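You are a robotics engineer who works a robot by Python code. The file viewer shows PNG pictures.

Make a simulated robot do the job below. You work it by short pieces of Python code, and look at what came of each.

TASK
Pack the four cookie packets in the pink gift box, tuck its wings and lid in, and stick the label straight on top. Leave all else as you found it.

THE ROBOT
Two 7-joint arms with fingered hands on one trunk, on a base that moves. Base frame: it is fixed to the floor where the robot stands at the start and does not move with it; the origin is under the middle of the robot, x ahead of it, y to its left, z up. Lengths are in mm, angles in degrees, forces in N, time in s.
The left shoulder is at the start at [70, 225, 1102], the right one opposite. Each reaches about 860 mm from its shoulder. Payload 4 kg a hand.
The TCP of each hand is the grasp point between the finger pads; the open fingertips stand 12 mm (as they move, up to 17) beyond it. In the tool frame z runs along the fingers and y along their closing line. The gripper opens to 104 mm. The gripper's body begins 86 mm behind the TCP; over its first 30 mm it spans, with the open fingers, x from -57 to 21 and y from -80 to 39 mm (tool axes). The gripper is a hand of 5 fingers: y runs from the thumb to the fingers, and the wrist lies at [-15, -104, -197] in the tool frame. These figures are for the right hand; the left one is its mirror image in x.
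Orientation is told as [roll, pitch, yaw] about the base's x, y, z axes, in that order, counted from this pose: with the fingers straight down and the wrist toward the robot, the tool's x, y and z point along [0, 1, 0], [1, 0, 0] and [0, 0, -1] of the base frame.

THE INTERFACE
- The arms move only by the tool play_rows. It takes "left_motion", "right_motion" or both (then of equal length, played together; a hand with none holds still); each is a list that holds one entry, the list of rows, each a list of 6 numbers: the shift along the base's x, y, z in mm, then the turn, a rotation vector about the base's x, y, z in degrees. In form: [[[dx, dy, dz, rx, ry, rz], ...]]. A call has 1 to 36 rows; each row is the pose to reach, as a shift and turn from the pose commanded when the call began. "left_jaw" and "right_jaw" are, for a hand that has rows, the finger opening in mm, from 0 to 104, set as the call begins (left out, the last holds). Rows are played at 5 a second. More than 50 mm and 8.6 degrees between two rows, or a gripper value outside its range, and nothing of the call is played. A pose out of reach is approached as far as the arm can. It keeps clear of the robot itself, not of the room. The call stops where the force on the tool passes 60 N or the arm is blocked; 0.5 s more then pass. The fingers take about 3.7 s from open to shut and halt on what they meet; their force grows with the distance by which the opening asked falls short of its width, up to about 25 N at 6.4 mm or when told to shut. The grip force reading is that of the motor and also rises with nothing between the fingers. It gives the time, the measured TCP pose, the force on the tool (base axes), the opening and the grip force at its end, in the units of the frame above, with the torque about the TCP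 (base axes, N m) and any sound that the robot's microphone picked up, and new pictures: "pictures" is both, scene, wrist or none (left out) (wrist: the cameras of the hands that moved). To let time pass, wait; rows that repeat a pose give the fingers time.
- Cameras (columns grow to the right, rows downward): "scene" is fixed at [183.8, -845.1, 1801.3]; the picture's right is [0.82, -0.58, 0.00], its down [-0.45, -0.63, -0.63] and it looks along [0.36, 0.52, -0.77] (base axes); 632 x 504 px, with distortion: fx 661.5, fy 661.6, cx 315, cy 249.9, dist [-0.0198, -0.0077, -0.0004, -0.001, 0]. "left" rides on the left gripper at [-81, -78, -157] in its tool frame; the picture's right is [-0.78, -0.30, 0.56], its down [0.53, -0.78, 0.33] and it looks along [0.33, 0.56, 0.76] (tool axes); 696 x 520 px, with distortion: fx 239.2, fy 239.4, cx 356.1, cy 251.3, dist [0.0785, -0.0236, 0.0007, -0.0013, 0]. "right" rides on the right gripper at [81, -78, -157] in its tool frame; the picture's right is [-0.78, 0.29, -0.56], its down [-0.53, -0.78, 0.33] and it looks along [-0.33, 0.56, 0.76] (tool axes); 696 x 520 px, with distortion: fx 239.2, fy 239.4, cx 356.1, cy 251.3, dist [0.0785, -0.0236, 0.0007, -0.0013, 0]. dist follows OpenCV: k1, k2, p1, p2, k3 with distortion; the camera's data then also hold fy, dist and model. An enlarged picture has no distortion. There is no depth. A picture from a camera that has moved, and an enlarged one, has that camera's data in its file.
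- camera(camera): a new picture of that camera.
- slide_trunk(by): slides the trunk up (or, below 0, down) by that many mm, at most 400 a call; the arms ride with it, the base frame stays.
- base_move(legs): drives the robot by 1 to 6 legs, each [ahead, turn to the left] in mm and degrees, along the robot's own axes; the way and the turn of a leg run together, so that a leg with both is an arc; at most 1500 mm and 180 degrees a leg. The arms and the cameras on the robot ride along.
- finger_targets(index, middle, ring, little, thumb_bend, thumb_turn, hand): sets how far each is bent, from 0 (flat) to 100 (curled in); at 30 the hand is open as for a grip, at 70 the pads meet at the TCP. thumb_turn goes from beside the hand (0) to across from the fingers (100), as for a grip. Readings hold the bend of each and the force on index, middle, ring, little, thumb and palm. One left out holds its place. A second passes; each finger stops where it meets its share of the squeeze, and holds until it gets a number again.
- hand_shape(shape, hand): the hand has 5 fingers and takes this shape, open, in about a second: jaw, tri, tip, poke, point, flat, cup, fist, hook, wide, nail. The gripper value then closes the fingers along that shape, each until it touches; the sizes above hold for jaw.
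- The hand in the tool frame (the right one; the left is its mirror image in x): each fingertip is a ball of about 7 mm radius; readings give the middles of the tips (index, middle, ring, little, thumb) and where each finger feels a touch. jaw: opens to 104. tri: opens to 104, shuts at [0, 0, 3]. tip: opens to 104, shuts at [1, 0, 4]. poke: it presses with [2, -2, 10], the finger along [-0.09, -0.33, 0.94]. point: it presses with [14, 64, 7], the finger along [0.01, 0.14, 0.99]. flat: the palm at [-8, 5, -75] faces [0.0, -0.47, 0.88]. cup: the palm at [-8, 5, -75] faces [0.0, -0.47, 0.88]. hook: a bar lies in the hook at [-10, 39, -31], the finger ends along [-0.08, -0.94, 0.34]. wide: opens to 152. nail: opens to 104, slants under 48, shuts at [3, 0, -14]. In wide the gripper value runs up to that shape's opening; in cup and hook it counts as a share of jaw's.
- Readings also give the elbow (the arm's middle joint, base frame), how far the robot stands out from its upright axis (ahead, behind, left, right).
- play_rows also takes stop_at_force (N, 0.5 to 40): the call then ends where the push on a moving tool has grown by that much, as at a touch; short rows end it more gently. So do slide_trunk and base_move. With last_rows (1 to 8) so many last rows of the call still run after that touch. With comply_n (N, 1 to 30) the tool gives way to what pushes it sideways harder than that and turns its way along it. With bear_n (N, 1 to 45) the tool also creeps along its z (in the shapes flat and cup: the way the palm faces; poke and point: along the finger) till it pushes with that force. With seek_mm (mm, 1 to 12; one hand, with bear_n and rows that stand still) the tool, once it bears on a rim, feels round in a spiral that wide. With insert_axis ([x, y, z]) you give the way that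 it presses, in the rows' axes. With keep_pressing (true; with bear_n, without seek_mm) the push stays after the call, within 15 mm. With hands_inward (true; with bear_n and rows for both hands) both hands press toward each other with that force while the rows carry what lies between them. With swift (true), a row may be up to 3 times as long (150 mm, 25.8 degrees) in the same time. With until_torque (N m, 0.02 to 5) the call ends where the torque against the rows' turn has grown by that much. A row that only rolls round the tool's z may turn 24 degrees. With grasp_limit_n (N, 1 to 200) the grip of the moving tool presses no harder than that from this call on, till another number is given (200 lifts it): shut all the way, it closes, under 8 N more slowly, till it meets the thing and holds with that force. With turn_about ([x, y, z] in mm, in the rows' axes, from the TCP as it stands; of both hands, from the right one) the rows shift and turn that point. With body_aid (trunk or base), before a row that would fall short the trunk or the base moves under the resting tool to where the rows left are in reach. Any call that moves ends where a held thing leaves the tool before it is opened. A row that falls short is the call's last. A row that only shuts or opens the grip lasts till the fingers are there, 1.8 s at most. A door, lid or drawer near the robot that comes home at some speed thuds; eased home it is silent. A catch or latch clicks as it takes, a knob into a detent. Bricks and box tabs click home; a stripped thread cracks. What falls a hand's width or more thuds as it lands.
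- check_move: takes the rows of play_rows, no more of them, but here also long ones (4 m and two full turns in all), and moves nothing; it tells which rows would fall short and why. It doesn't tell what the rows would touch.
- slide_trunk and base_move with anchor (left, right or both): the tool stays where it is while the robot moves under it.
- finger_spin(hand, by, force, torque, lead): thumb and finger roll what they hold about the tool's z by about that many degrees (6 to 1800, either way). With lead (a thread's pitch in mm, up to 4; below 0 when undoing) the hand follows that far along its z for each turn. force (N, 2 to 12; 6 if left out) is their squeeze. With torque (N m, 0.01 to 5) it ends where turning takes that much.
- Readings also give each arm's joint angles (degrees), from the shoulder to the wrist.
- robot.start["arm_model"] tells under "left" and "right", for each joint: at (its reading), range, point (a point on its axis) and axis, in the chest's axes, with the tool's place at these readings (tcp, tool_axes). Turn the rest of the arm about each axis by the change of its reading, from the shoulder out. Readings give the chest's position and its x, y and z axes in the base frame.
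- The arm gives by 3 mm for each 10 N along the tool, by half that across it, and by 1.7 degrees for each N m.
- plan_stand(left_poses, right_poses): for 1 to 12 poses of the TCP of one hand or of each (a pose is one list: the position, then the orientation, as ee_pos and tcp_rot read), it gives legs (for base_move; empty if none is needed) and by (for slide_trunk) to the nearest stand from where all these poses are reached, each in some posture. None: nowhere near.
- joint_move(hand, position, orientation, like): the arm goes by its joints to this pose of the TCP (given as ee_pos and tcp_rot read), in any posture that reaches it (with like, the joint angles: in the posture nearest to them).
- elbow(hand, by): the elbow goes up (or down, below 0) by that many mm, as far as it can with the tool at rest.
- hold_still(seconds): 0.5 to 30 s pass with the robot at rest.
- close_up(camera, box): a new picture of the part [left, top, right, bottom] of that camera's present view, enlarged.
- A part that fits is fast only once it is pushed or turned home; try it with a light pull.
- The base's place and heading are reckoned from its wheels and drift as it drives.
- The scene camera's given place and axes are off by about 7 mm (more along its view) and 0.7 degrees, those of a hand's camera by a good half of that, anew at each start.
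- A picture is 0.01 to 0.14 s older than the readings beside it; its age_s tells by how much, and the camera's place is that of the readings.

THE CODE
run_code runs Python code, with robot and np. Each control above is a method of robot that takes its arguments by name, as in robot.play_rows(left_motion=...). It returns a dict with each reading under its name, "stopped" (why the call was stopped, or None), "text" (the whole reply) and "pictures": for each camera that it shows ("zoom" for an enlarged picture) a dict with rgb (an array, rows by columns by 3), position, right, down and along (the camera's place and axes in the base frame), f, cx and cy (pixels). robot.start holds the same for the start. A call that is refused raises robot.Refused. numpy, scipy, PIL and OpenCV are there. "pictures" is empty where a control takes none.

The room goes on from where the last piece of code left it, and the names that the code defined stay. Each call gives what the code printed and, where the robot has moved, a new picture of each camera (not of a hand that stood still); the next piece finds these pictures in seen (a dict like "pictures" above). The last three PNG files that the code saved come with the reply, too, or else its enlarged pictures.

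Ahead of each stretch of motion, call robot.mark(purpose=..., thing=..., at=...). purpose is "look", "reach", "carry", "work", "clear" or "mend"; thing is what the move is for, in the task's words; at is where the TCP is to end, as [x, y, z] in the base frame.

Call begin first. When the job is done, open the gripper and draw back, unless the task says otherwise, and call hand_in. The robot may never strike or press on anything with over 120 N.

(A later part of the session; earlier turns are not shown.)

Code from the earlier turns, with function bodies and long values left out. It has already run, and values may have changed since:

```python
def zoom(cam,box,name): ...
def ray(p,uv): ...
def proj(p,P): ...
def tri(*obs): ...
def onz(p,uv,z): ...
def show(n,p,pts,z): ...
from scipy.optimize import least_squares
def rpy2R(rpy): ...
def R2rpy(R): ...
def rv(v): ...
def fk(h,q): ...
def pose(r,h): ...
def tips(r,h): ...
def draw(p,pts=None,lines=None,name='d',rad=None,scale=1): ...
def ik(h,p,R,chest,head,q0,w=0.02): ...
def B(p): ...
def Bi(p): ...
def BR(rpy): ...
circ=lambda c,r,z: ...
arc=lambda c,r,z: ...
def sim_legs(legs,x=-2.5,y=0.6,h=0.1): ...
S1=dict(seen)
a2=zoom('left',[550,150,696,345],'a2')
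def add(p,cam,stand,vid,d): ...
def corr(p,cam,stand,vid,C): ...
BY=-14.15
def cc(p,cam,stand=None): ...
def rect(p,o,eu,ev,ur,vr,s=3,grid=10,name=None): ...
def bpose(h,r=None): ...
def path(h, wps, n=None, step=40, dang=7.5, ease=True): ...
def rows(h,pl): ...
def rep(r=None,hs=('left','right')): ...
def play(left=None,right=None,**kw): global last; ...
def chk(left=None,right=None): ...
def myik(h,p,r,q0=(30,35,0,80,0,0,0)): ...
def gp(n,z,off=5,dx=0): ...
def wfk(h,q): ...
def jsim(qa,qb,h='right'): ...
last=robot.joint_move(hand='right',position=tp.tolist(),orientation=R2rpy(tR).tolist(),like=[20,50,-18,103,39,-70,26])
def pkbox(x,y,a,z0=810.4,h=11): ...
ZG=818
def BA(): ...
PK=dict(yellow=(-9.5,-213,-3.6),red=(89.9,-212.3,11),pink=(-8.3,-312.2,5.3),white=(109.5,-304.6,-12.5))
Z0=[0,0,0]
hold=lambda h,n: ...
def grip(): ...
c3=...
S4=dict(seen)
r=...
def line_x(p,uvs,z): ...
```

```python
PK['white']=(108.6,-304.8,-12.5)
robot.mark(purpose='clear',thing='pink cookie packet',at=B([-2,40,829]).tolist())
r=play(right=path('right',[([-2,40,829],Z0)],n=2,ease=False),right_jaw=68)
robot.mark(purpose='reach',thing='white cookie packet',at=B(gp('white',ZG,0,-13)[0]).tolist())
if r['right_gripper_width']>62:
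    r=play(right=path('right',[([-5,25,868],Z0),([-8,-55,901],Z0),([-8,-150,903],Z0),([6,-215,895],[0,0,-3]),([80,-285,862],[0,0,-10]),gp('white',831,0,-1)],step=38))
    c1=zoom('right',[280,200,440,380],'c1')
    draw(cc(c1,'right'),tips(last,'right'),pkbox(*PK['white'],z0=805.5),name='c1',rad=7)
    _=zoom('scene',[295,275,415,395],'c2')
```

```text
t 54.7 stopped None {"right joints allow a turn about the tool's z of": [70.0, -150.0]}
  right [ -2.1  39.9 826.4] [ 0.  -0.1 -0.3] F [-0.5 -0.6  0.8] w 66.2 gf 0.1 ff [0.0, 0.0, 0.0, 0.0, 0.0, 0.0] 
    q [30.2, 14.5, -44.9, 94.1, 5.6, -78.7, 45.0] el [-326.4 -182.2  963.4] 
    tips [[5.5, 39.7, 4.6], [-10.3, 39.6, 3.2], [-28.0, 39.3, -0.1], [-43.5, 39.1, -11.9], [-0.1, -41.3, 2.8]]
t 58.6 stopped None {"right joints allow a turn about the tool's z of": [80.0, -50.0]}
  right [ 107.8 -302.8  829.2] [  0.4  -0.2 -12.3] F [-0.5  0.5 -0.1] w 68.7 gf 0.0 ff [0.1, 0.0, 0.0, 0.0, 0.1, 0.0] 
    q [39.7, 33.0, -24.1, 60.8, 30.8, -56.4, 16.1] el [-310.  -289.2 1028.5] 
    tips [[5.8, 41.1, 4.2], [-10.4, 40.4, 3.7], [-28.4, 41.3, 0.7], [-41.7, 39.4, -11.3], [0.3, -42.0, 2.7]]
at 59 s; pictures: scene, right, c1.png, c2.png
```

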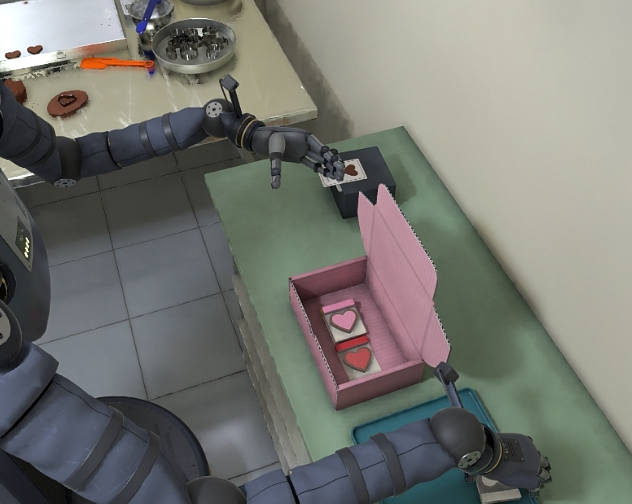

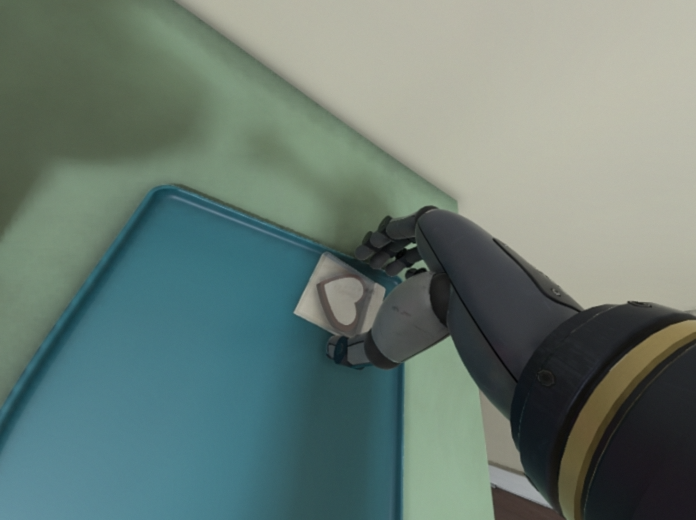

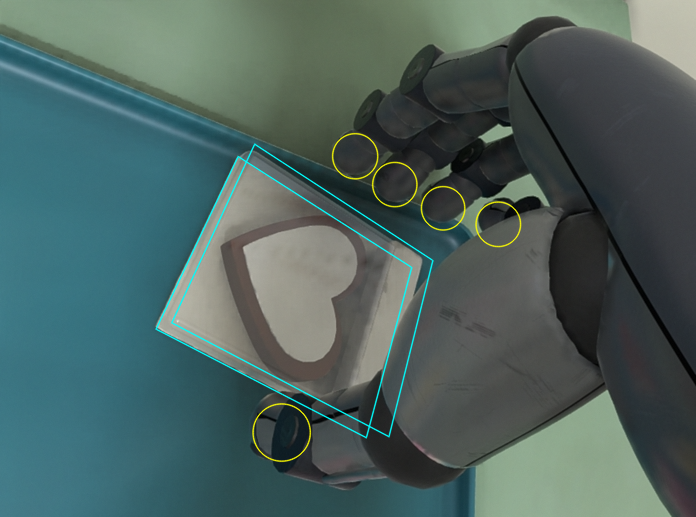

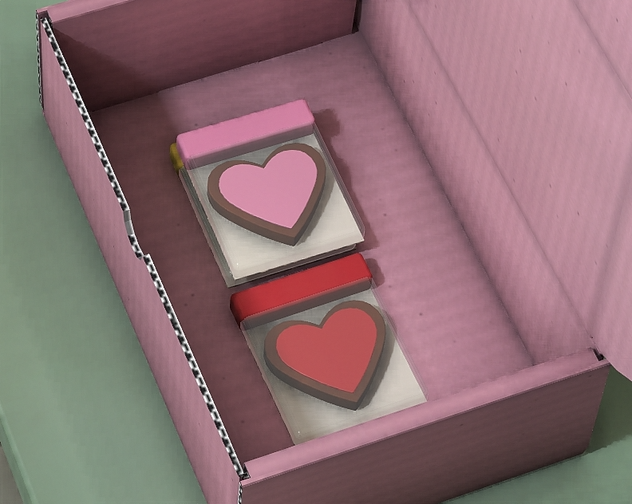

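```python
pl=[]
for z,dx in [(826,-2),(824,-6),(821.5,-10),(818.5,-14)]:
    p,e=gp('white',z,1,dx);pl.append((B(p),BR(e)))
r=play(right=pl,stop_at_force=4)
if not r['stopped']: print(grip())
c1=zoom('right',[270,200,450,400],'c1')
```

```text
t 60.1 stopped stopped in row 4 (right hand): the force on the tool changed by as much as was asked; the commanded pose now lies on the row's line, as far along as the tool got {"right joints allow a turn about the tool's z of": [80.0, -50.0], 'stopped in row 4 (right hand)': "the force on the tool changed by as much as was asked; the commanded pose now lies on the row's line, as far along as the tool got"}
  right [ 100.9 -301.9  821.6] [  0.4  -0.4 -12.4] F [ 0.  -0.2 -0.8] w 66.9 gf 0.1 ff [0.1, 0.0, 0.0, 0.0, 0.0, 0.0] 
    q [37.7, 33.4, -23.8, 62.6, 30.2, -55.9, 17.2] el [-319.6 -290.  1022.2] 
    tips [[6.0, 39.1, 4.1], [-10.4, 40.4, 3.7], [-28.4, 41.3, 0.7], [-41.7, 39.4, -11.3], [0.3, -42.0, 2.7]]
at 60 s; pictures: scene, right, c1.png
```

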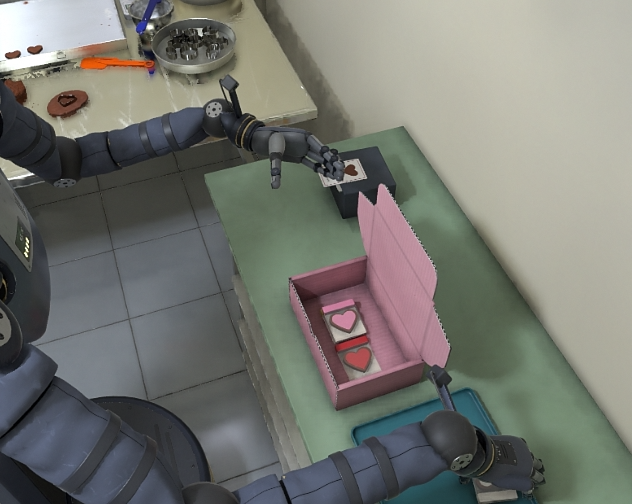

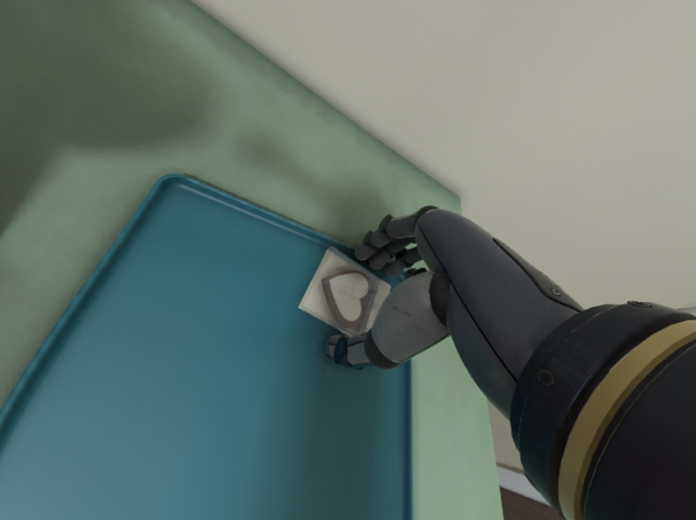

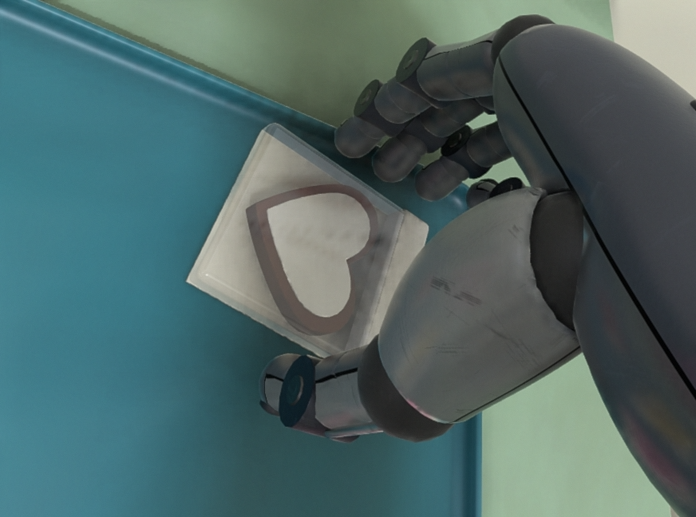

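```python
pl=[]
for z,dx in [(821.5,-12),(820.5,-15),(818,-18)]:
    p,e=gp('white',z,1,dx);pl.append((B(p),BR(e)))
r=play(right=pl,stop_at_force=4)
if not r['stopped']: print(grip())
c1=zoom('right',[270,200,450,400],'c1')
```

```text
t 61.1 stopped None {"right joints allow a turn about the tool's z of": [80.0, -60.0]}
  right [  91.9 -301.9  818. ] [ -0.1   0.2 -12.5] F [ 0.9 -0.5  0.1] w 67.7 gf 0.0 ff [0.1, 0.0, 0.1, 0.1, 0.0, 0.0] 
    q [36.3, 34.0, -23.8, 64.6, 29.9, -56.9, 18.1] el [-324.4 -292.9 1016.8] 
    tips [[6.3, 41.3, 4.1], [-10.4, 40.4, 3.7], [-28.4, 41.3, 0.7], [-41.7, 39.4, -11.3], [0.3, -42.0, 2.7]]
t 62.5 stopped None {'left_mean force': [-0.13, -0.17, -0.13], 'right_mean force': [0.04, 0.23, 0.14], 'right_touch': [[5.5, 29.0, 4.3], [-11.2, 29.1, 4.0], [-28.1, 28.4, 2.9], None, [-0.3, -30.5, 3.5]], "right joints allow a turn about the tool's z of": [80.0, -60.0]}
  right [  91.8 -301.7  818.1] [ -0.2   0.2 -12.5] F [0.  0.7 0.2] w 54.0 gf 6.0 ff [2.6, 1.8, 1.2, 0.0, 5.7, 0.1] 
    q [36.3, 33.9, -23.8, 64.6, 29.9, -56.9, 18.1] el [-324.4 -292.9 1016.8] 
    tips [[6.1, 34.7, 3.8], [-10.9, 34.0, 4.7], [-27.9, 31.9, -1.0], [-42.3, 31.1, -12.7], [0.8, -35.2, 3.1]]
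True
at 63 s; pictures: scene, right, c1.png
```

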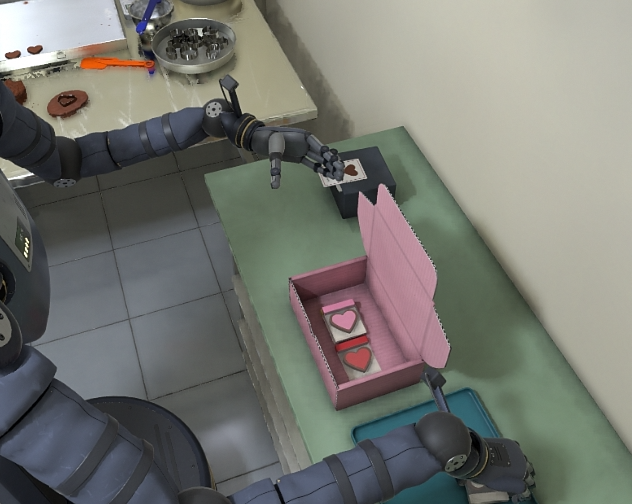

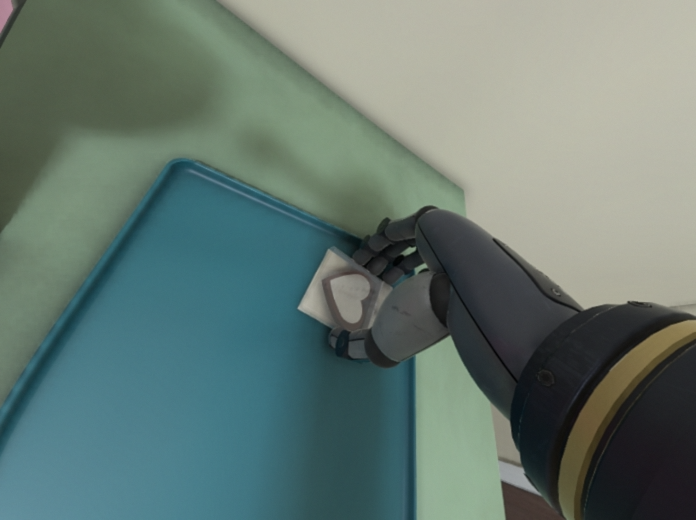

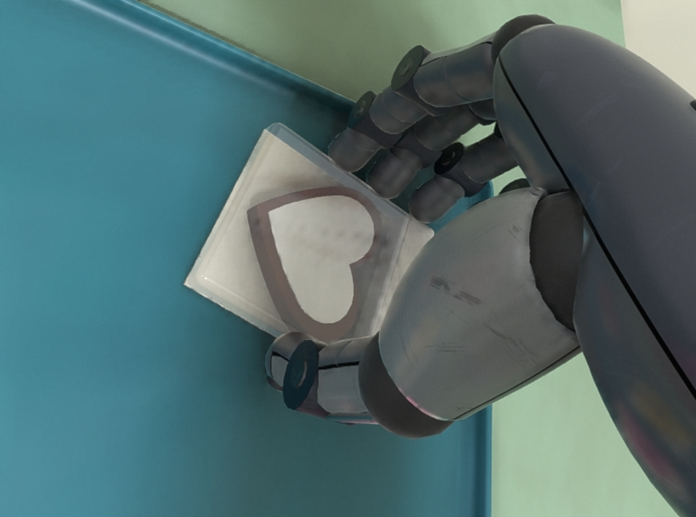

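```python
robot.mark(purpose='carry',thing='white cookie packet',at=B([-5,-39,827]).tolist())
r=play(right=path('right',[([78,-292,852],[0,0,-11]),([6,-222,895],[0,0,-4]),([-7,-150,904],Z0),([-6,-68,899],Z0),([-5,-40,868],Z0),([-5,-39,835],Z0)],step=37))
if not r['stopped']:
    r=play(right=path('right',[([-5,-39,824.5],Z0)],n=3,ease=False),stop_at_force=1.5)
c1=zoom('right',[190,170,450,400],'c1')
```

```text
t 65.9 stopped None {'right_touch': [[5.8, 29.5, 4.1], [-11.3, 29.1, 3.8], [-27.3, 28.5, 5.8], None, [-0.4, -30.6, 4.3]], "right joints allow a turn about the tool's z of": [90.0, -190.0]}
  right [ -6.1 -38.5 835.4] [-0.1  0.5 -0.1] F [-0.4 -0.7  0. ] w 54.3 gf 6.3 ff [2.5, 1.7, 0.6, 0.1, 5.0, 0.0] 
    q [26.9, 23.8, -38.2, 99.7, 12.7, -77.0, 39.1] el [-348.4 -235.7  967.1] 
    tips [[6.1, 34.7, 3.8], [-10.9, 34.0, 4.7], [-27.9, 31.9, -1.0], [-42.3, 31.1, -12.7], [-0.3, -35.4, 2.7]]
t 67.3 stopped stopped in row 3 (right hand): the force on the tool changed by as much as was asked; the commanded pose now lies on the row's line, as far along as the tool got {'right_touch': [[5.3, 29.4, 3.9], [-10.9, 28.8, 4.1], [-28.6, 28.7, 4.0], None, [0.2, -30.0, 4.0]], "right joints allow a turn about the tool's z of": [90.0, -170.0], 'stopped in row 3 (right hand)': "the force on the tool changed by as much as was asked; the commanded pose now lies on the row's line, as far along as the tool got"}
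  right [ -3.2 -38.4 827.7] [-0.1  0.3 -0.1] F [0.8 0.1 0.3] w 54.3 gf 5.8 ff [2.4, 1.8, 1.5, 0.1, 5.2, 0.1] 
    q [26.5, 23.6, -38.4, 98.6, 12.1, -75.6, 39.1] el [-351.5 -236.8  966.9] 
    tips [[5.4, 33.8, 3.7], [-10.9, 34.0, 4.7], [-27.9, 31.9, -1.0], [-42.3, 31.1, -12.7], [-0.3, -35.4, 2.7]]
at 67 s; pictures: scene, right, c1.png
```

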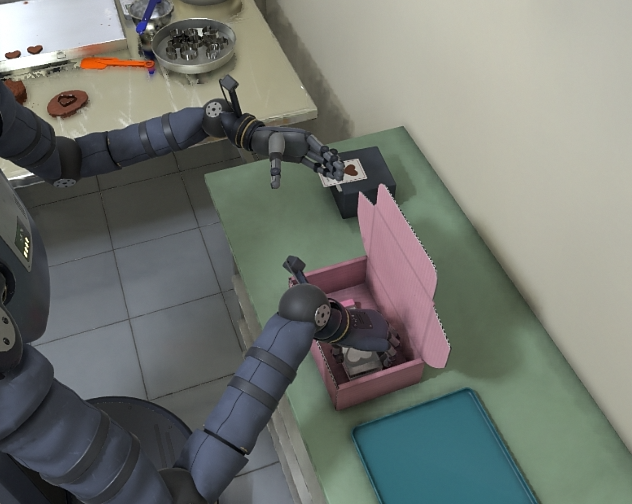

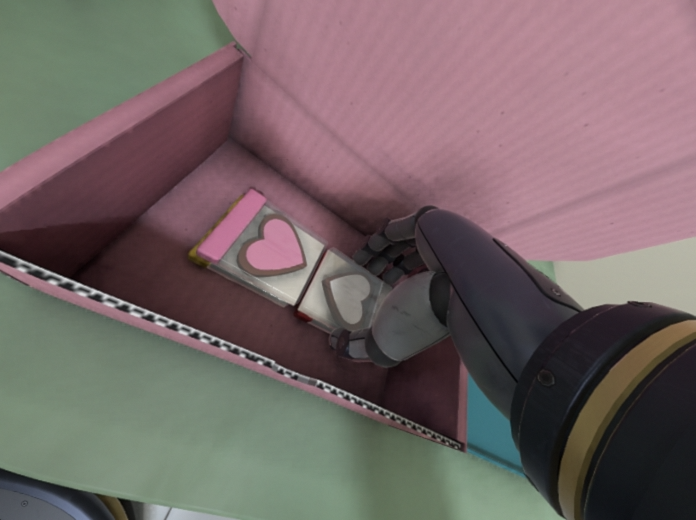

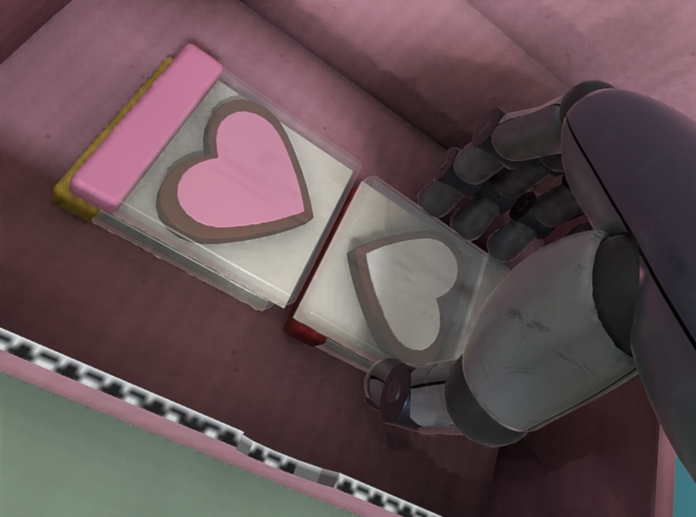

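```python
HX,HZ,WY=73.5,874.,103.5
SG=dict(left=1,right=-1)
WR={h:[-88*SG[h],0,0] for h in SG}
TIP=dict(left=np.array([-6,42,4.]),right=np.array([6,42,4.]))
def wingpose(h,phi,w=46,z=955,gap=0,tip=None):
    a=np.radians(phi);d=8.5+gap
    c=np.array([HX-w*np.sin(a)+d*np.cos(a),SG[h]*(WY+w*np.cos(a)+d*np.sin(a)),z])
    return (c-rpy2R(WR[h])@(TIP[h] if tip is None else tip),WR[h])
for ph in (0,45,90,135):
    for h in SG: myik(h,*wingpose(h,ph),q0=last[h+'_joint angles'])
pr=path('right',[([-6,-42,875],[3,0,0]),([-6,-110,925],[32,0,0]),([4,-188,945],[64,0,0]),([44,-186,949],[84,0,0]),wingpose('right',0,gap=6)],n=20)
plf=path('left',[([40,195,955],[-87,0,0]),wingpose('left',0,gap=6)],n=20)
chk(plf,pr)
print(np.array([np.r_[Bi(p),R2rpy(rv([0,0,-BY])@R)] for p,R in pr]))
print(np.array([Bi(p) for p,R in plf])[-9:])
```

```text
left [ 40.  153.7 949.1] [ 18.  13. -12.  80.  97. -43.   8.] 0.0 [-371.  402.  931.]
right [  40.  -153.7  949.1] [ 28.  13.  26.  60.  86. -83.  -1.] 0.0 [-334. -198.  959.]
left [  5.  146.2 949.1] [ 13.  14. -13.  88.  95. -40.  12.] 0.0 [-402.  410.  922.]
right [   5.  -146.2  949.1] [ 20.  14.  22.  70.  92. -80.   3.] 0.2 [-377. -203.  938.]
left [-14.5 116.2 949.1] [ 10.  13. -16.  92.  91. -37.  15.] 0.0 [-416.  403.  917.]
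right [ -14.5 -116.2  949.1] [ 16.   8.  25.  79.  88. -80.   6.] 0.0 [-395. -172.  924.]
left [ -7.   81.2 949.1] [ 13.  12. -22.  90.  90. -31.  16.] 0.0 [-399.  394.  919.]
right [ -7.  -81.2 949.1] [ 15.   6.  21.  81.  86. -76.   7.] 0.0 [-397. -157.  921.]
20 every row is in reach
left fingertips at the last pose, as now bent (base frame): [[734.0, -254.0, 956.0], [735.0, -254.0, 939.0], [737.0, -250.0, 922.0], [739.0, -230.0, 907.0], [621.0, -224.0, 950.0]]
right fingertips at the last pose, as now bent (base frame): [[637.0, -540.0, 954.0], [636.0, -541.0, 937.0], [633.0, -545.0, 920.0], [629.0, -557.0, 906.0], [568.0, -524.0, 948.0]]
[[  -4.1  -39.   844.8    0.9    0.2   -0. ]
 [  -5.1  -40.5  864.     2.     0.1   -0. ]
 [  -6.4  -42.9  878.4    4.2    0.    -0. ]
 [  -7.4  -48.8  889.7    8.7    0.    -0. ]
 [  -7.9  -59.2  900.1   13.6    0.    -0. ]
 [  -7.8  -73.3  909.2   18.9    0.    -0. ]
 [  -7.3  -89.5  916.9   24.4    0.    -0. ]
 [  -6.4 -105.5  923.3   30.2    0.    -0. ]
 [  -5.  -120.6  928.6   36.1    0.     0. ]
 [  -3.1 -138.2  933.4   42.1    0.    -0. ]
 [  -0.8 -156.2  937.6   48.1    0.    -0. ]
 [   1.4 -172.   941.    54.     0.    -0. ]
 [   3.1 -183.4  943.6   59.8    0.    -0. ]
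 [   4.5 -188.7  945.4   65.3    0.    -0. ]
 [  12.1 -190.   946.8   70.6    0.     0. ]
 [  24.  -189.3  947.9   75.5    0.     0. ]
 [  35.5 -187.7  948.7   80.     0.     0. ]
 [  43.9 -186.   949.    83.9    0.    -0. ]
 [  46.3 -172.7  949.1   86.2    0.    -0. ]
 [  46.  -153.7  949.1   88.     0.     0. ]]
[[ 40.2 194.  954.7]
 [ 41.5 189.  953.3]
 [ 42.7 183.6 952.1]
 [ 43.8 177.9 951.1]
 [ 44.7 172.3 950.3]
 [ 45.4 166.9 949.7]
 [ 45.8 161.8 949.4]
 [ 46.  157.4 949.2]
 [ 46.  153.7 949.1]]
at 67 s; pictures: scene
```

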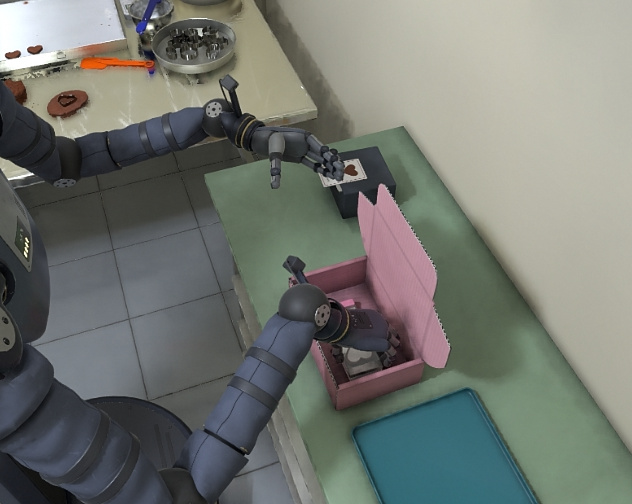

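```python
robot.mark(purpose='clear',thing='white cookie packet',at=B([-4,-39,827]).tolist())
r=play(right=hold('right',2),right_jaw=70)
if r['right_gripper_width']>62:
    robot.mark(purpose='reach',thing='wings of the gift box',at=B(wingpose('right',0,gap=6)[0]).tolist())
    r=play(plf,pr,left_jaw=70)
    _=zoom('scene',[270,170,500,420],'c2')
```

```text
t 68.6 stopped None {'left_mean force': [-0.24, 0.27, 0.0], 'right_mean force': [0.25, -0.22, 0.52], "right joints allow a turn about the tool's z of": [90.0, -170.0]}
  right [ -3.8 -39.5 826.9] [ 0.   0.4 -0.2] F [-0.4  0.5 -0.4] w 70.1 gf 0.0 ff [0.0, 0.0, 0.0, 0.0, 0.0, 0.0] 
    q [26.4, 23.7, -38.3, 98.7, 12.3, -75.6, 39.1] el [-352.4 -233.   964.4] 
    tips [[5.8, 41.5, 4.0], [-10.0, 42.4, 3.5], [-28.0, 42.1, 0.6], [-42.8, 44.0, -12.1], [-0.7, -43.2, 2.4]]
t 73.2 stopped None {"left joints allow a turn about the tool's z of": [70.0, -140.0], "right joints allow a turn about the tool's z of": [110.0, -40.0]}
  left [ 44.6 155.5 948.6] [-87.9   0.   -0.4] F [-0.  -1.   0.2] w 71.6 gf 0.0 ff [0.0, 0.0, 0.0, 0.1, 0.1, 0.0] 
    q [19.5, 12.4, -12.0, 77.9, 98.0, -44.0, 7.5] el [-365.6  401.7  933.1] 
    tips [[-6.2, 42.2, 4.5], [10.6, 42.0, 3.6], [26.9, 43.2, -0.2], [42.5, 43.8, -13.3], [0.1, -42.7, 2.8]]
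  right [  44.9 -153.9  947.5] [87.8 -0.2  0.1] F [ 0.3 -0.   0.4] w 70.1 gf 0.0 ff [0.0, 0.1, 0.0, 0.0, 0.0, 0.0] 
    q [26.4, 22.6, 7.8, 57.5, 105.2, -72.1, -2.9] el [-347.  -243.8  968.4] 
    tips [[5.8, 41.5, 4.0], [-10.0, 42.4, 3.5], [-28.0, 42.1, 0.6], [-42.8, 44.0, -12.1], [-0.7, -43.2, 2.4]]
at 73 s; pictures: scene, right, left, c2.png
```

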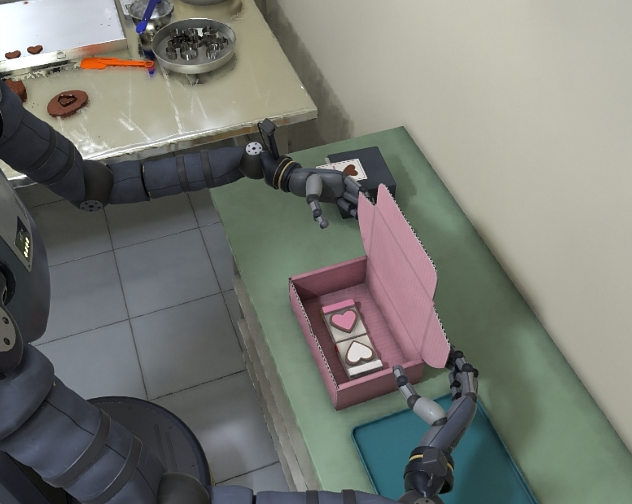

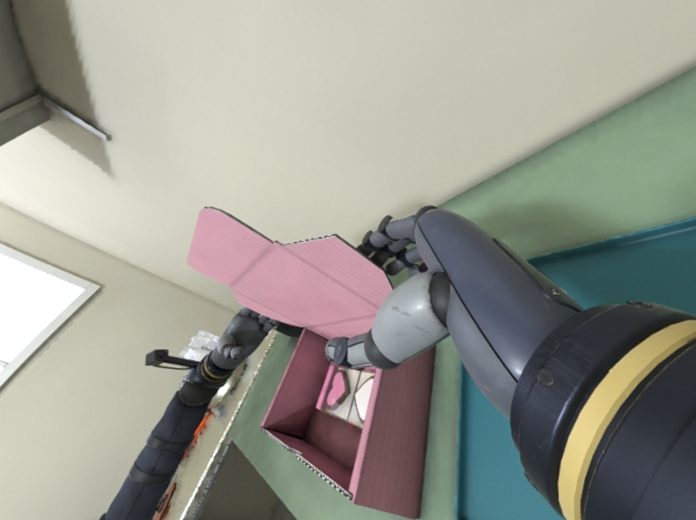

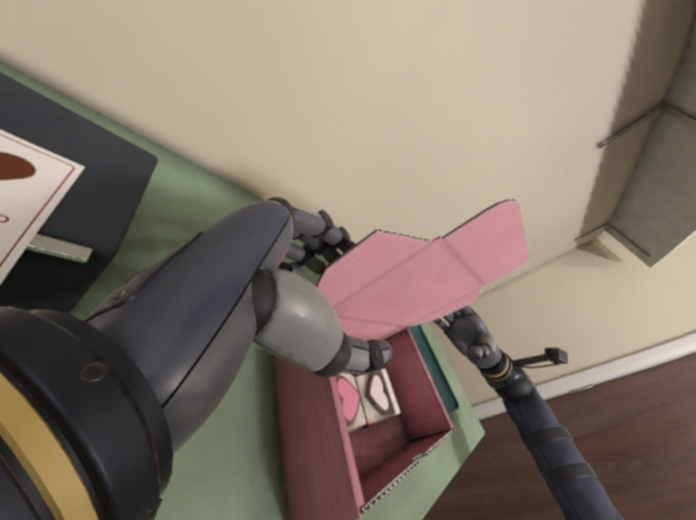

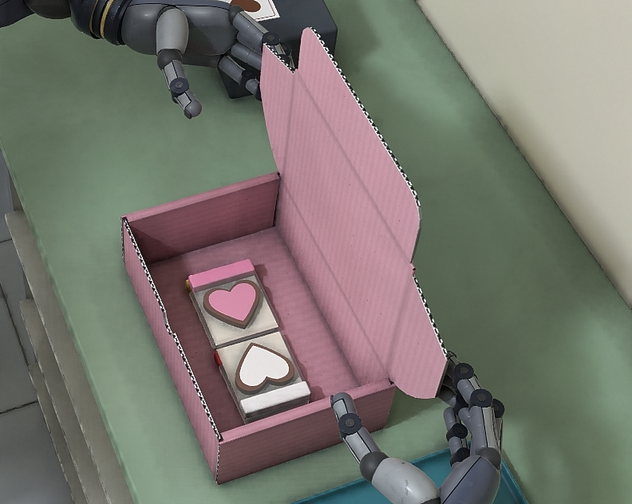

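```python
LL,TT=143.5,64.
ST=dict(dx=0.,dy=0.,yaw=0.,th=90.,pl=0.,pr=0.,ps=0.)
def model(s):
    th=np.radians(s['th']);es=np.array([-np.cos(th),0,np.sin(th)]);ni=np.array([-np.sin(th),0,-np.cos(th)]);ey=np.array([0,1.,0]);H=np.array([HX,0,HZ])
    P={}
    for sg,k,ph in ((1,'L',s['pl']),(-1,'R',s['pr'])):
        a=np.radians(ph);u=sg*ey*np.cos(a)+ni*np.sin(a)
        for n,(ss,w) in dict(h=(1,0),a=(3,11),b=(8,21),c=(16,30),d=(33,45),l=(62.5,62),t=(115,62),r=(137,0)).items(): P['w'+k+n]=H+sg*WY*ey+ss*es+w*u
        P['lid'+k]=H+sg*WY*ey+LL*es
        b=np.radians(s['ps']);f=es*np.cos(b)+ni*np.sin(b)
        for n,(y,t) in dict(a=(98,0),b=(98,43),c=(92,58),d=(77,TT)).items(): P['f'+k+n]=H+LL*es+sg*y*ey+t*f
        for n,x in (('F',-75),('B',75)):
            P[n+k+'t']=np.array([x,sg*115.5,874]);P[n+k+'b']=np.array([x,sg*115.5,803.]);P[n+k+'n']=np.array([x*72/75,sg*106.5,874])
    R=rv([0,0,s['yaw']])
    return {n:R@p+[s['dx'],s['dy'],0] for n,p in P.items()}
def wire(s):
    P=model(s);L=[['w%s%s'%(k,n) for n in 'habcdltrh'] for k in 'LR']+[['fLa','fLb','fLc','fLd','fRd','fRc','fRb','fRa'],['lidL','lidR'],['FLt','FRt','BRt','BLt','FLt'],['FLt','FLb','FRb','FRt']]
    return [B([P[n] for n in l]) for l in L]
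VB=dict(scene=[270,180,480,420],right=[170,190,470,520],left=[260,190,560,520])
V={}
def look(s=None,cams=('scene','right','left'),new=True):
    for c in cams:
        if new: V[c]=cc(robot.close_up(camera=c,box=VB[c])['pictures']['zoom'],c)
        draw(V[c],lines=wire(s) if s else None,name='v_'+c,scale=1.5 if s else 1)
def sweep(phis,**kw):
    return {h:[(B(wingpose(h,p,**kw)[0]),BR(WR[h])) for p in phis] for h in SG}
robot.mark(purpose='work',thing='wings of the gift box',at=B(wingpose('right',130)[0]).tolist())
r=play(**sweep([0,8,17,27,37,45]))
ST.update(pl=45,pr=45);look(ST)
```

```text
t 75.4 stopped None {"left joints allow a turn about the tool's z of": [90.0, -160.0], "right joints allow a turn about the tool's z of": [130.0, -60.0]}
  left [  3.5 147.7 949.3] [-87.9   0.   -0.4] F [ 0.6  0.8 -0.1] w 71.6 gf 0.1 ff [0.0, 0.3, 0.1, 0.0, 0.0, 0.1] 
    q [12.3, 13.8, -12.8, 88.0, 95.2, -41.3, 11.6] el [-404.1  407.8  926.3] 
    tips [[-6.2, 42.2, 4.5], [10.6, 42.0, 3.6], [26.9, 43.2, -0.2], [42.5, 43.8, -13.3], [0.1, -42.7, 2.8]]
  right [   3.5 -147.3  948.5] [87.8 -0.2  0.1] F [ 0.   0.3 -0.7] w 70.5 gf 0.0 ff [0.1, 0.0, 0.0, 0.1, 0.1, 0.1] 
    q [17.0, 22.7, 10.2, 70.5, 105.6, -70.5, 1.4] el [-395.9 -246.   950.3] 
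    tips [[5.8, 41.5, 4.0], [-10.0, 42.4, 3.5], [-28.0, 42.1, 0.6], [-42.8, 44.0, -12.1], [-0.7, -43.2, 2.4]]
at 75 s; pictures: scene, right, left, v_scene.png, v_right.png, v_left.png
```

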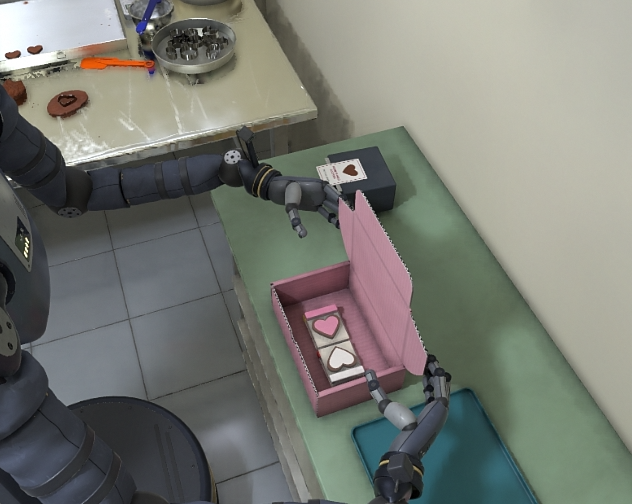

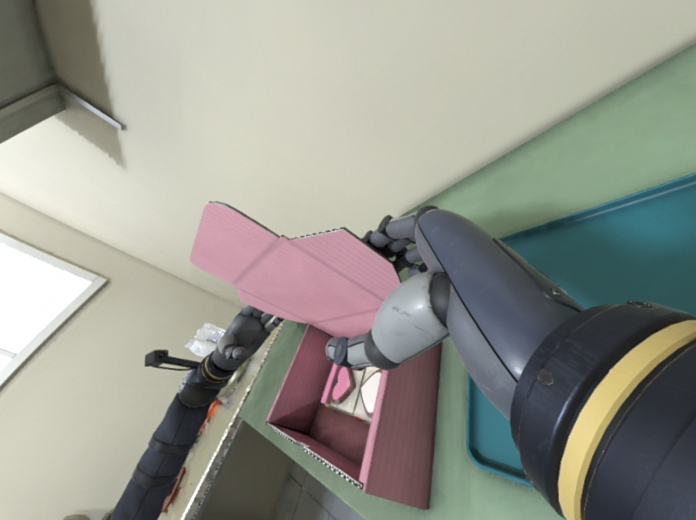

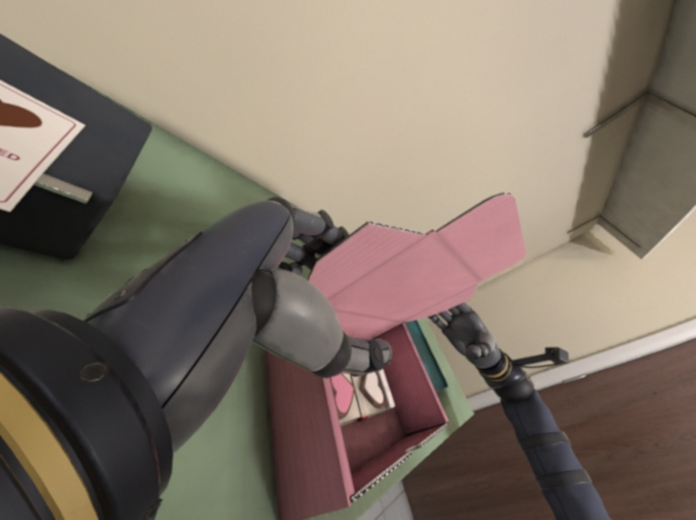

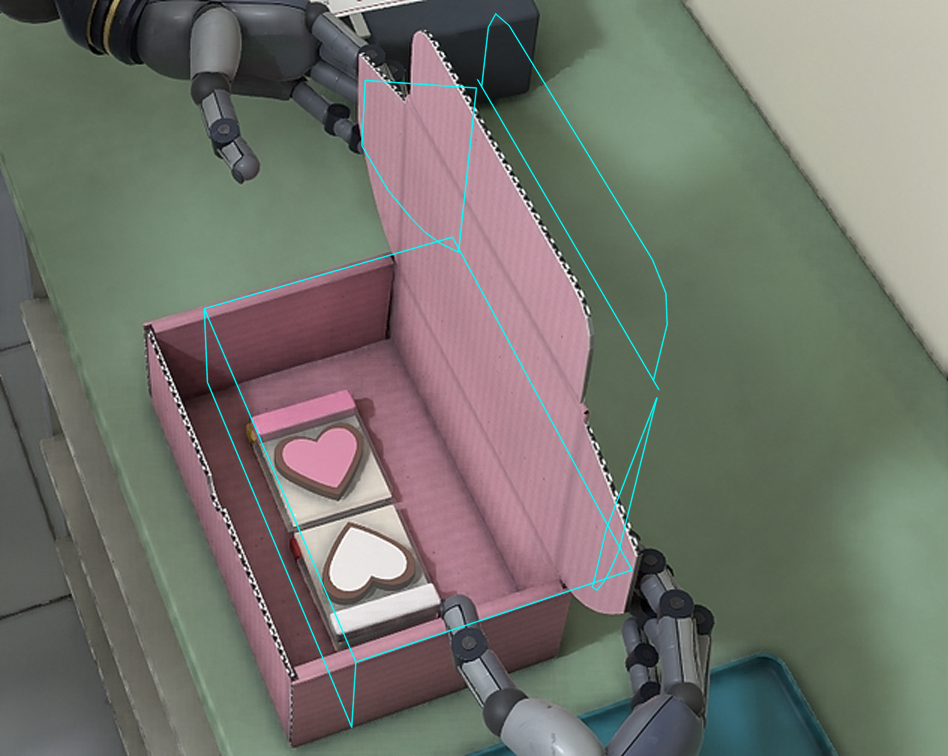

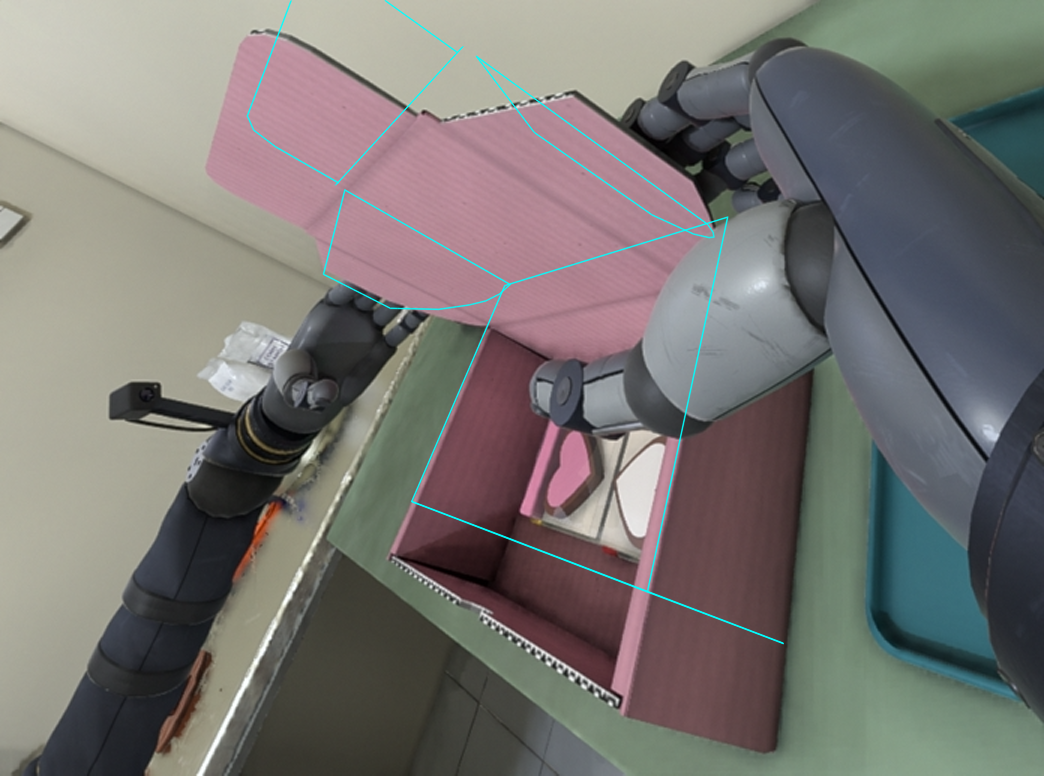

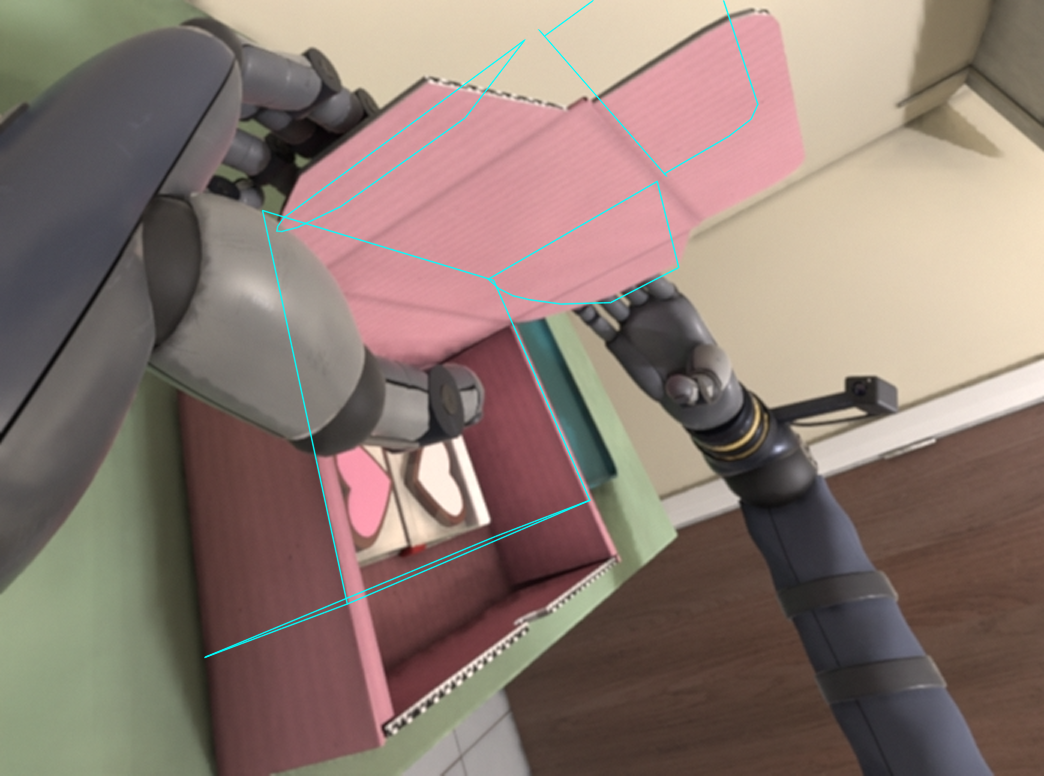

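```python
def fit(obs,free,sc=1.5,s0=None):
    s0=dict(s0 or ST)
    def f(x):
        s=dict(s0);s.update(zip(free,x));P=model(s);res=[]
        for c,d in obs.items():
            for n,uv in d.items():
                X=B(P[n]);q=V[c];res+=list((proj(q,X)[0]-((np.array(uv)+.5)/sc-.5))*((X-q['position'])@q['along'])/q['f'])
        return res
    o=least_squares(f,[s0[k] for k in free],loss='soft_l1');s0.update(zip(free,o.x))
    print({k:round(float(v),1) for k,v in s0.items()},'res',o.fun.round(1));return s0
ST=fit(dict(scene=dict(FLt=(146,326),FRt=(293,681),FRb=(291,746),BRb=(558,657),lidR=(585,410),wRt=(637,549),wRl=(626,613),wLt=(361,55)),
 right=dict(FRt=(623,712),FRb=(773,751),FLt=(389,558),wRt=(574,94),wRl=(696,178),lidR=(424,111)),
 left=dict(FLt=(384,744),FRt=(619,558),wLt=(427,78),wLl=(301,172),lidL=(586,99))),['dx','dy','yaw','th','pl','pr'])
look(ST,new=False)
print(line_x(cc(S1['scene'],'scene'),[(205,175),(331,503)],802))
```

```text
{'dx': -32.3, 'dy': -0.0, 'yaw': 0.4, 'th': 88.3, 'pl': 1.4, 'pr': 1.3, 'ps': 0.0} res [ 0.9 -0.5  1.2  0.8  1.7  0.5  0.7 -1.1  0.9  0.4  0.9  3.   0.3 -0.2
  0.5 -0.6 -0.5  0.8 -0.1  1.5 -2.3  2.6 -0.7 -0.1 -1.4  0.6 -1.3  0.6
 -1.9 -1.1 -2.   0.7 -0.5  0.7 -1.4  0.6 -0.7  0.3]
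[[-140.4  492.5  802. ]
 [-135.9 -250.7  802. ]]
at 75 s; pictures: v_scene.png, v_right.png, v_left.png
```

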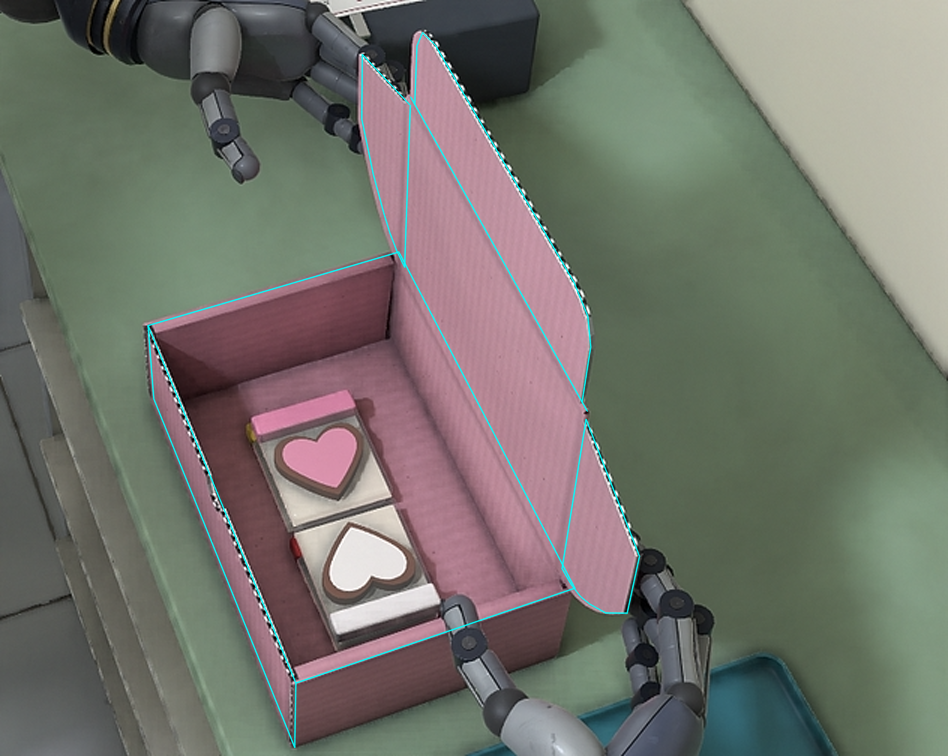

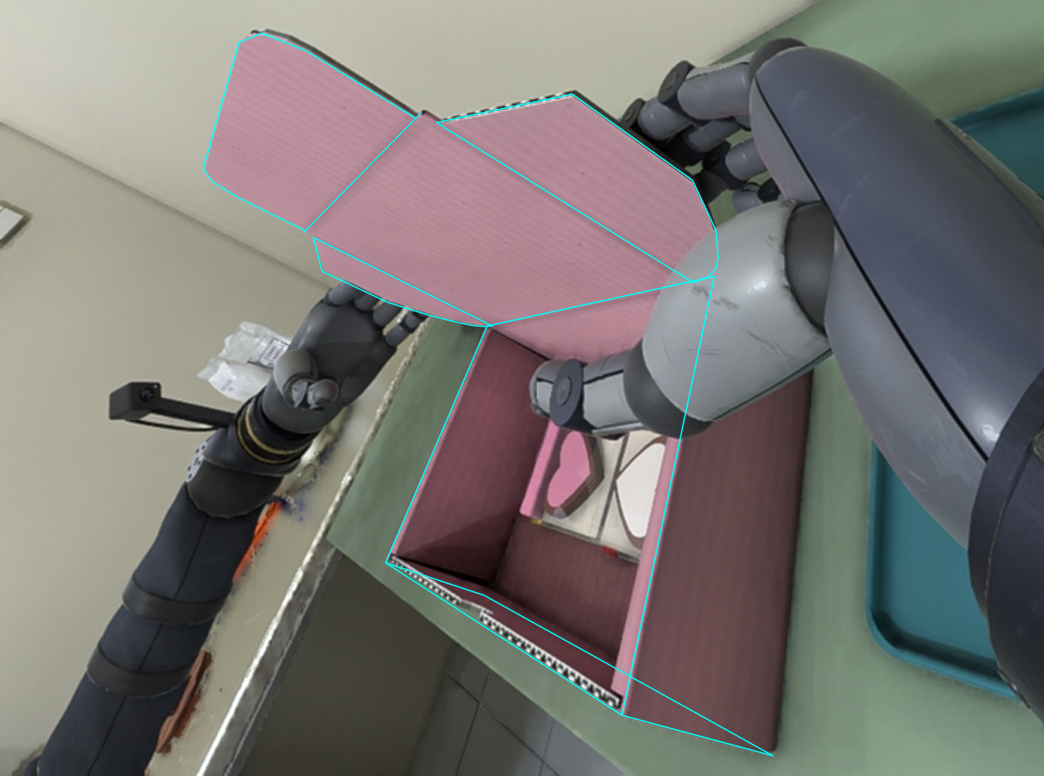

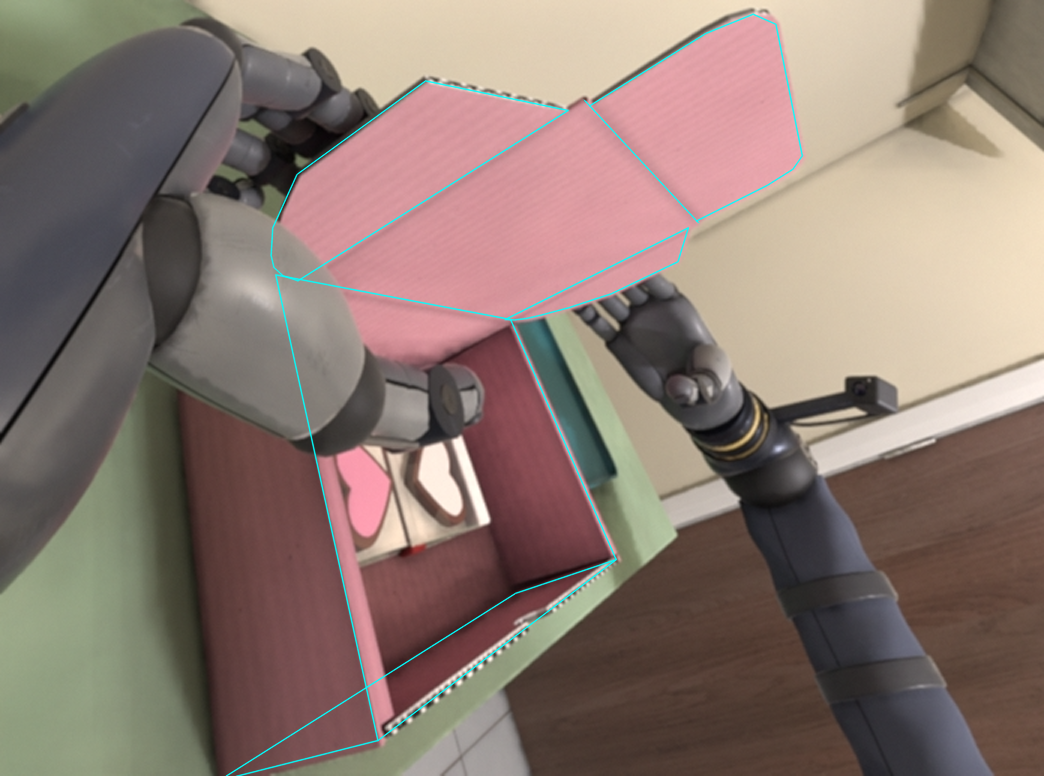

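```python
PS,PW=108.,31.
def pinch(h,phi,psi,th=88.3,dx=-32.3,thh=None,s=None,w=None):
    sg=SG[h];Ry=rv([0,-(90-th),0]);s=PS if s is None else s;w=PW if w is None else w
    c=np.array([HX+dx,0,HZ])+Ry@(np.array([0,sg*WY,s])+rv([0,0,sg*phi])@[0,sg*w,0])
    R=rv([0,-(90-(th if thh is None else thh)),0])@rv([0,0,sg*psi])@rpy2R([-45*sg,0,0])
    return c-R@[0,0,3.5],R
def W(p): return (B(p[0]),BR(p[1]) if np.ndim(p[1])==1 else rv([0,0,BY])@p[1])
for a in [(1,1,88),(40,45,88),(93,70,88),(93,70,45)]:
    for h in SG:
        p,R=pinch(h,*a);myik(h,p,R,q0=last[h+'_joint angles']);print('     wrist',p+R@[15*SG[h],-104,-197],'cam',p+R@[-81*SG[h],-78,-157],'little',p+R@[42*SG[h],10,-12])
chk(**{h:[W(pinch(h,*a)) for a in [(1,1,88),(20,25,88),(40,45,88),(70,60,88),(93,70,88),(93,70,65),(93,70,45)]] for h in SG})
```

```text
left [ 36.8 137.  984.4] [ 29.  13. -20. 101.  38. -67.  45.] 0.0 [-319.  402.  957.]
     wrist [ -74.3  285.  1109.3] cam [ -48.   189.3 1149.8] little [ 46.8 175.3 963.5]
right [  36.8 -137.   984.4] [ 26.  31.  -3.  92.  67. -70.  21.] 0.0 [-360. -286.  987.]
     wrist [ -74.3 -285.  1109.3] cam [ -48.  -189.3 1149.8] little [  46.8 -175.3  963.5]
left [ 15.7 129.  983.7] [ 10. -21. -18. 113. -31. -71.  69.] 0.0 [-421.  214.  933.]
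     wrist [-168.2  161.5 1106. ] cam [ -83.3  111.8 1148.6] little [ -3.5 163.1 961.8]
right [  15.7 -129.   983.7] [ 13.  -3.  10. 119.   4. -75.  49.] 0.0 [-406. -102.  915.]
     wrist [-168.2 -161.5 1106. ] cam [ -83.3 -111.8 1148.6] little [  -3.5 -163.1  961.8]
left [  4.1 102.7 983.2] [ 23. -12. -42. 101. -46. -98. 113.] 0.0 [-352.  255.  943.]
     wrist [-176.7   56.3 1105.7] cam [ -78.9   47.8 1148.7] little [-27.6 125.2 960.9]
right [   4.1 -102.7  983.2] [ 10. -13.  -4. 121. -34. -76.  76.] 0.0 [-424.  -40.  918.]
     wrist [-176.7  -56.3 1105.7] cam [ -78.9  -47.8 1148.7] little [ -27.6 -125.2  960.9]
left [-60.5 102.7 928.6] [-13. -21. -29.  88.  54.  52.  -3.] 0.0 [-544.  211.  930.]
     wrist [-276.2   56.3  894.8] cam [-234.    47.8  993. ] little [-68.4 125.2 890.6]
right [ -60.5 -102.7  928.6] [-19.  -7.  -6. 108.  65.  25.   3.] 0.0 [-586.  -70.  915.]
     wrist [-276.2  -56.3  894.8] cam [-234.   -47.8  993. ] little [ -68.4 -125.2  890.6]
7 every row is in reach
left fingertips at the last pose, as now bent (base frame): [[586.0, -227.0, 945.0], [587.0, -223.0, 929.0], [585.0, -217.0, 913.0], [576.0, -206.0, 899.0], [546.0, -298.0, 919.0]]
right fingertips at the last pose, as now bent (base frame): [[516.0, -500.0, 944.0], [516.0, -504.0, 927.0], [511.0, -508.0, 911.0], [498.0, -514.0, 897.0], [515.0, -419.0, 917.0]]
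at 75 s; pictures: scene
```

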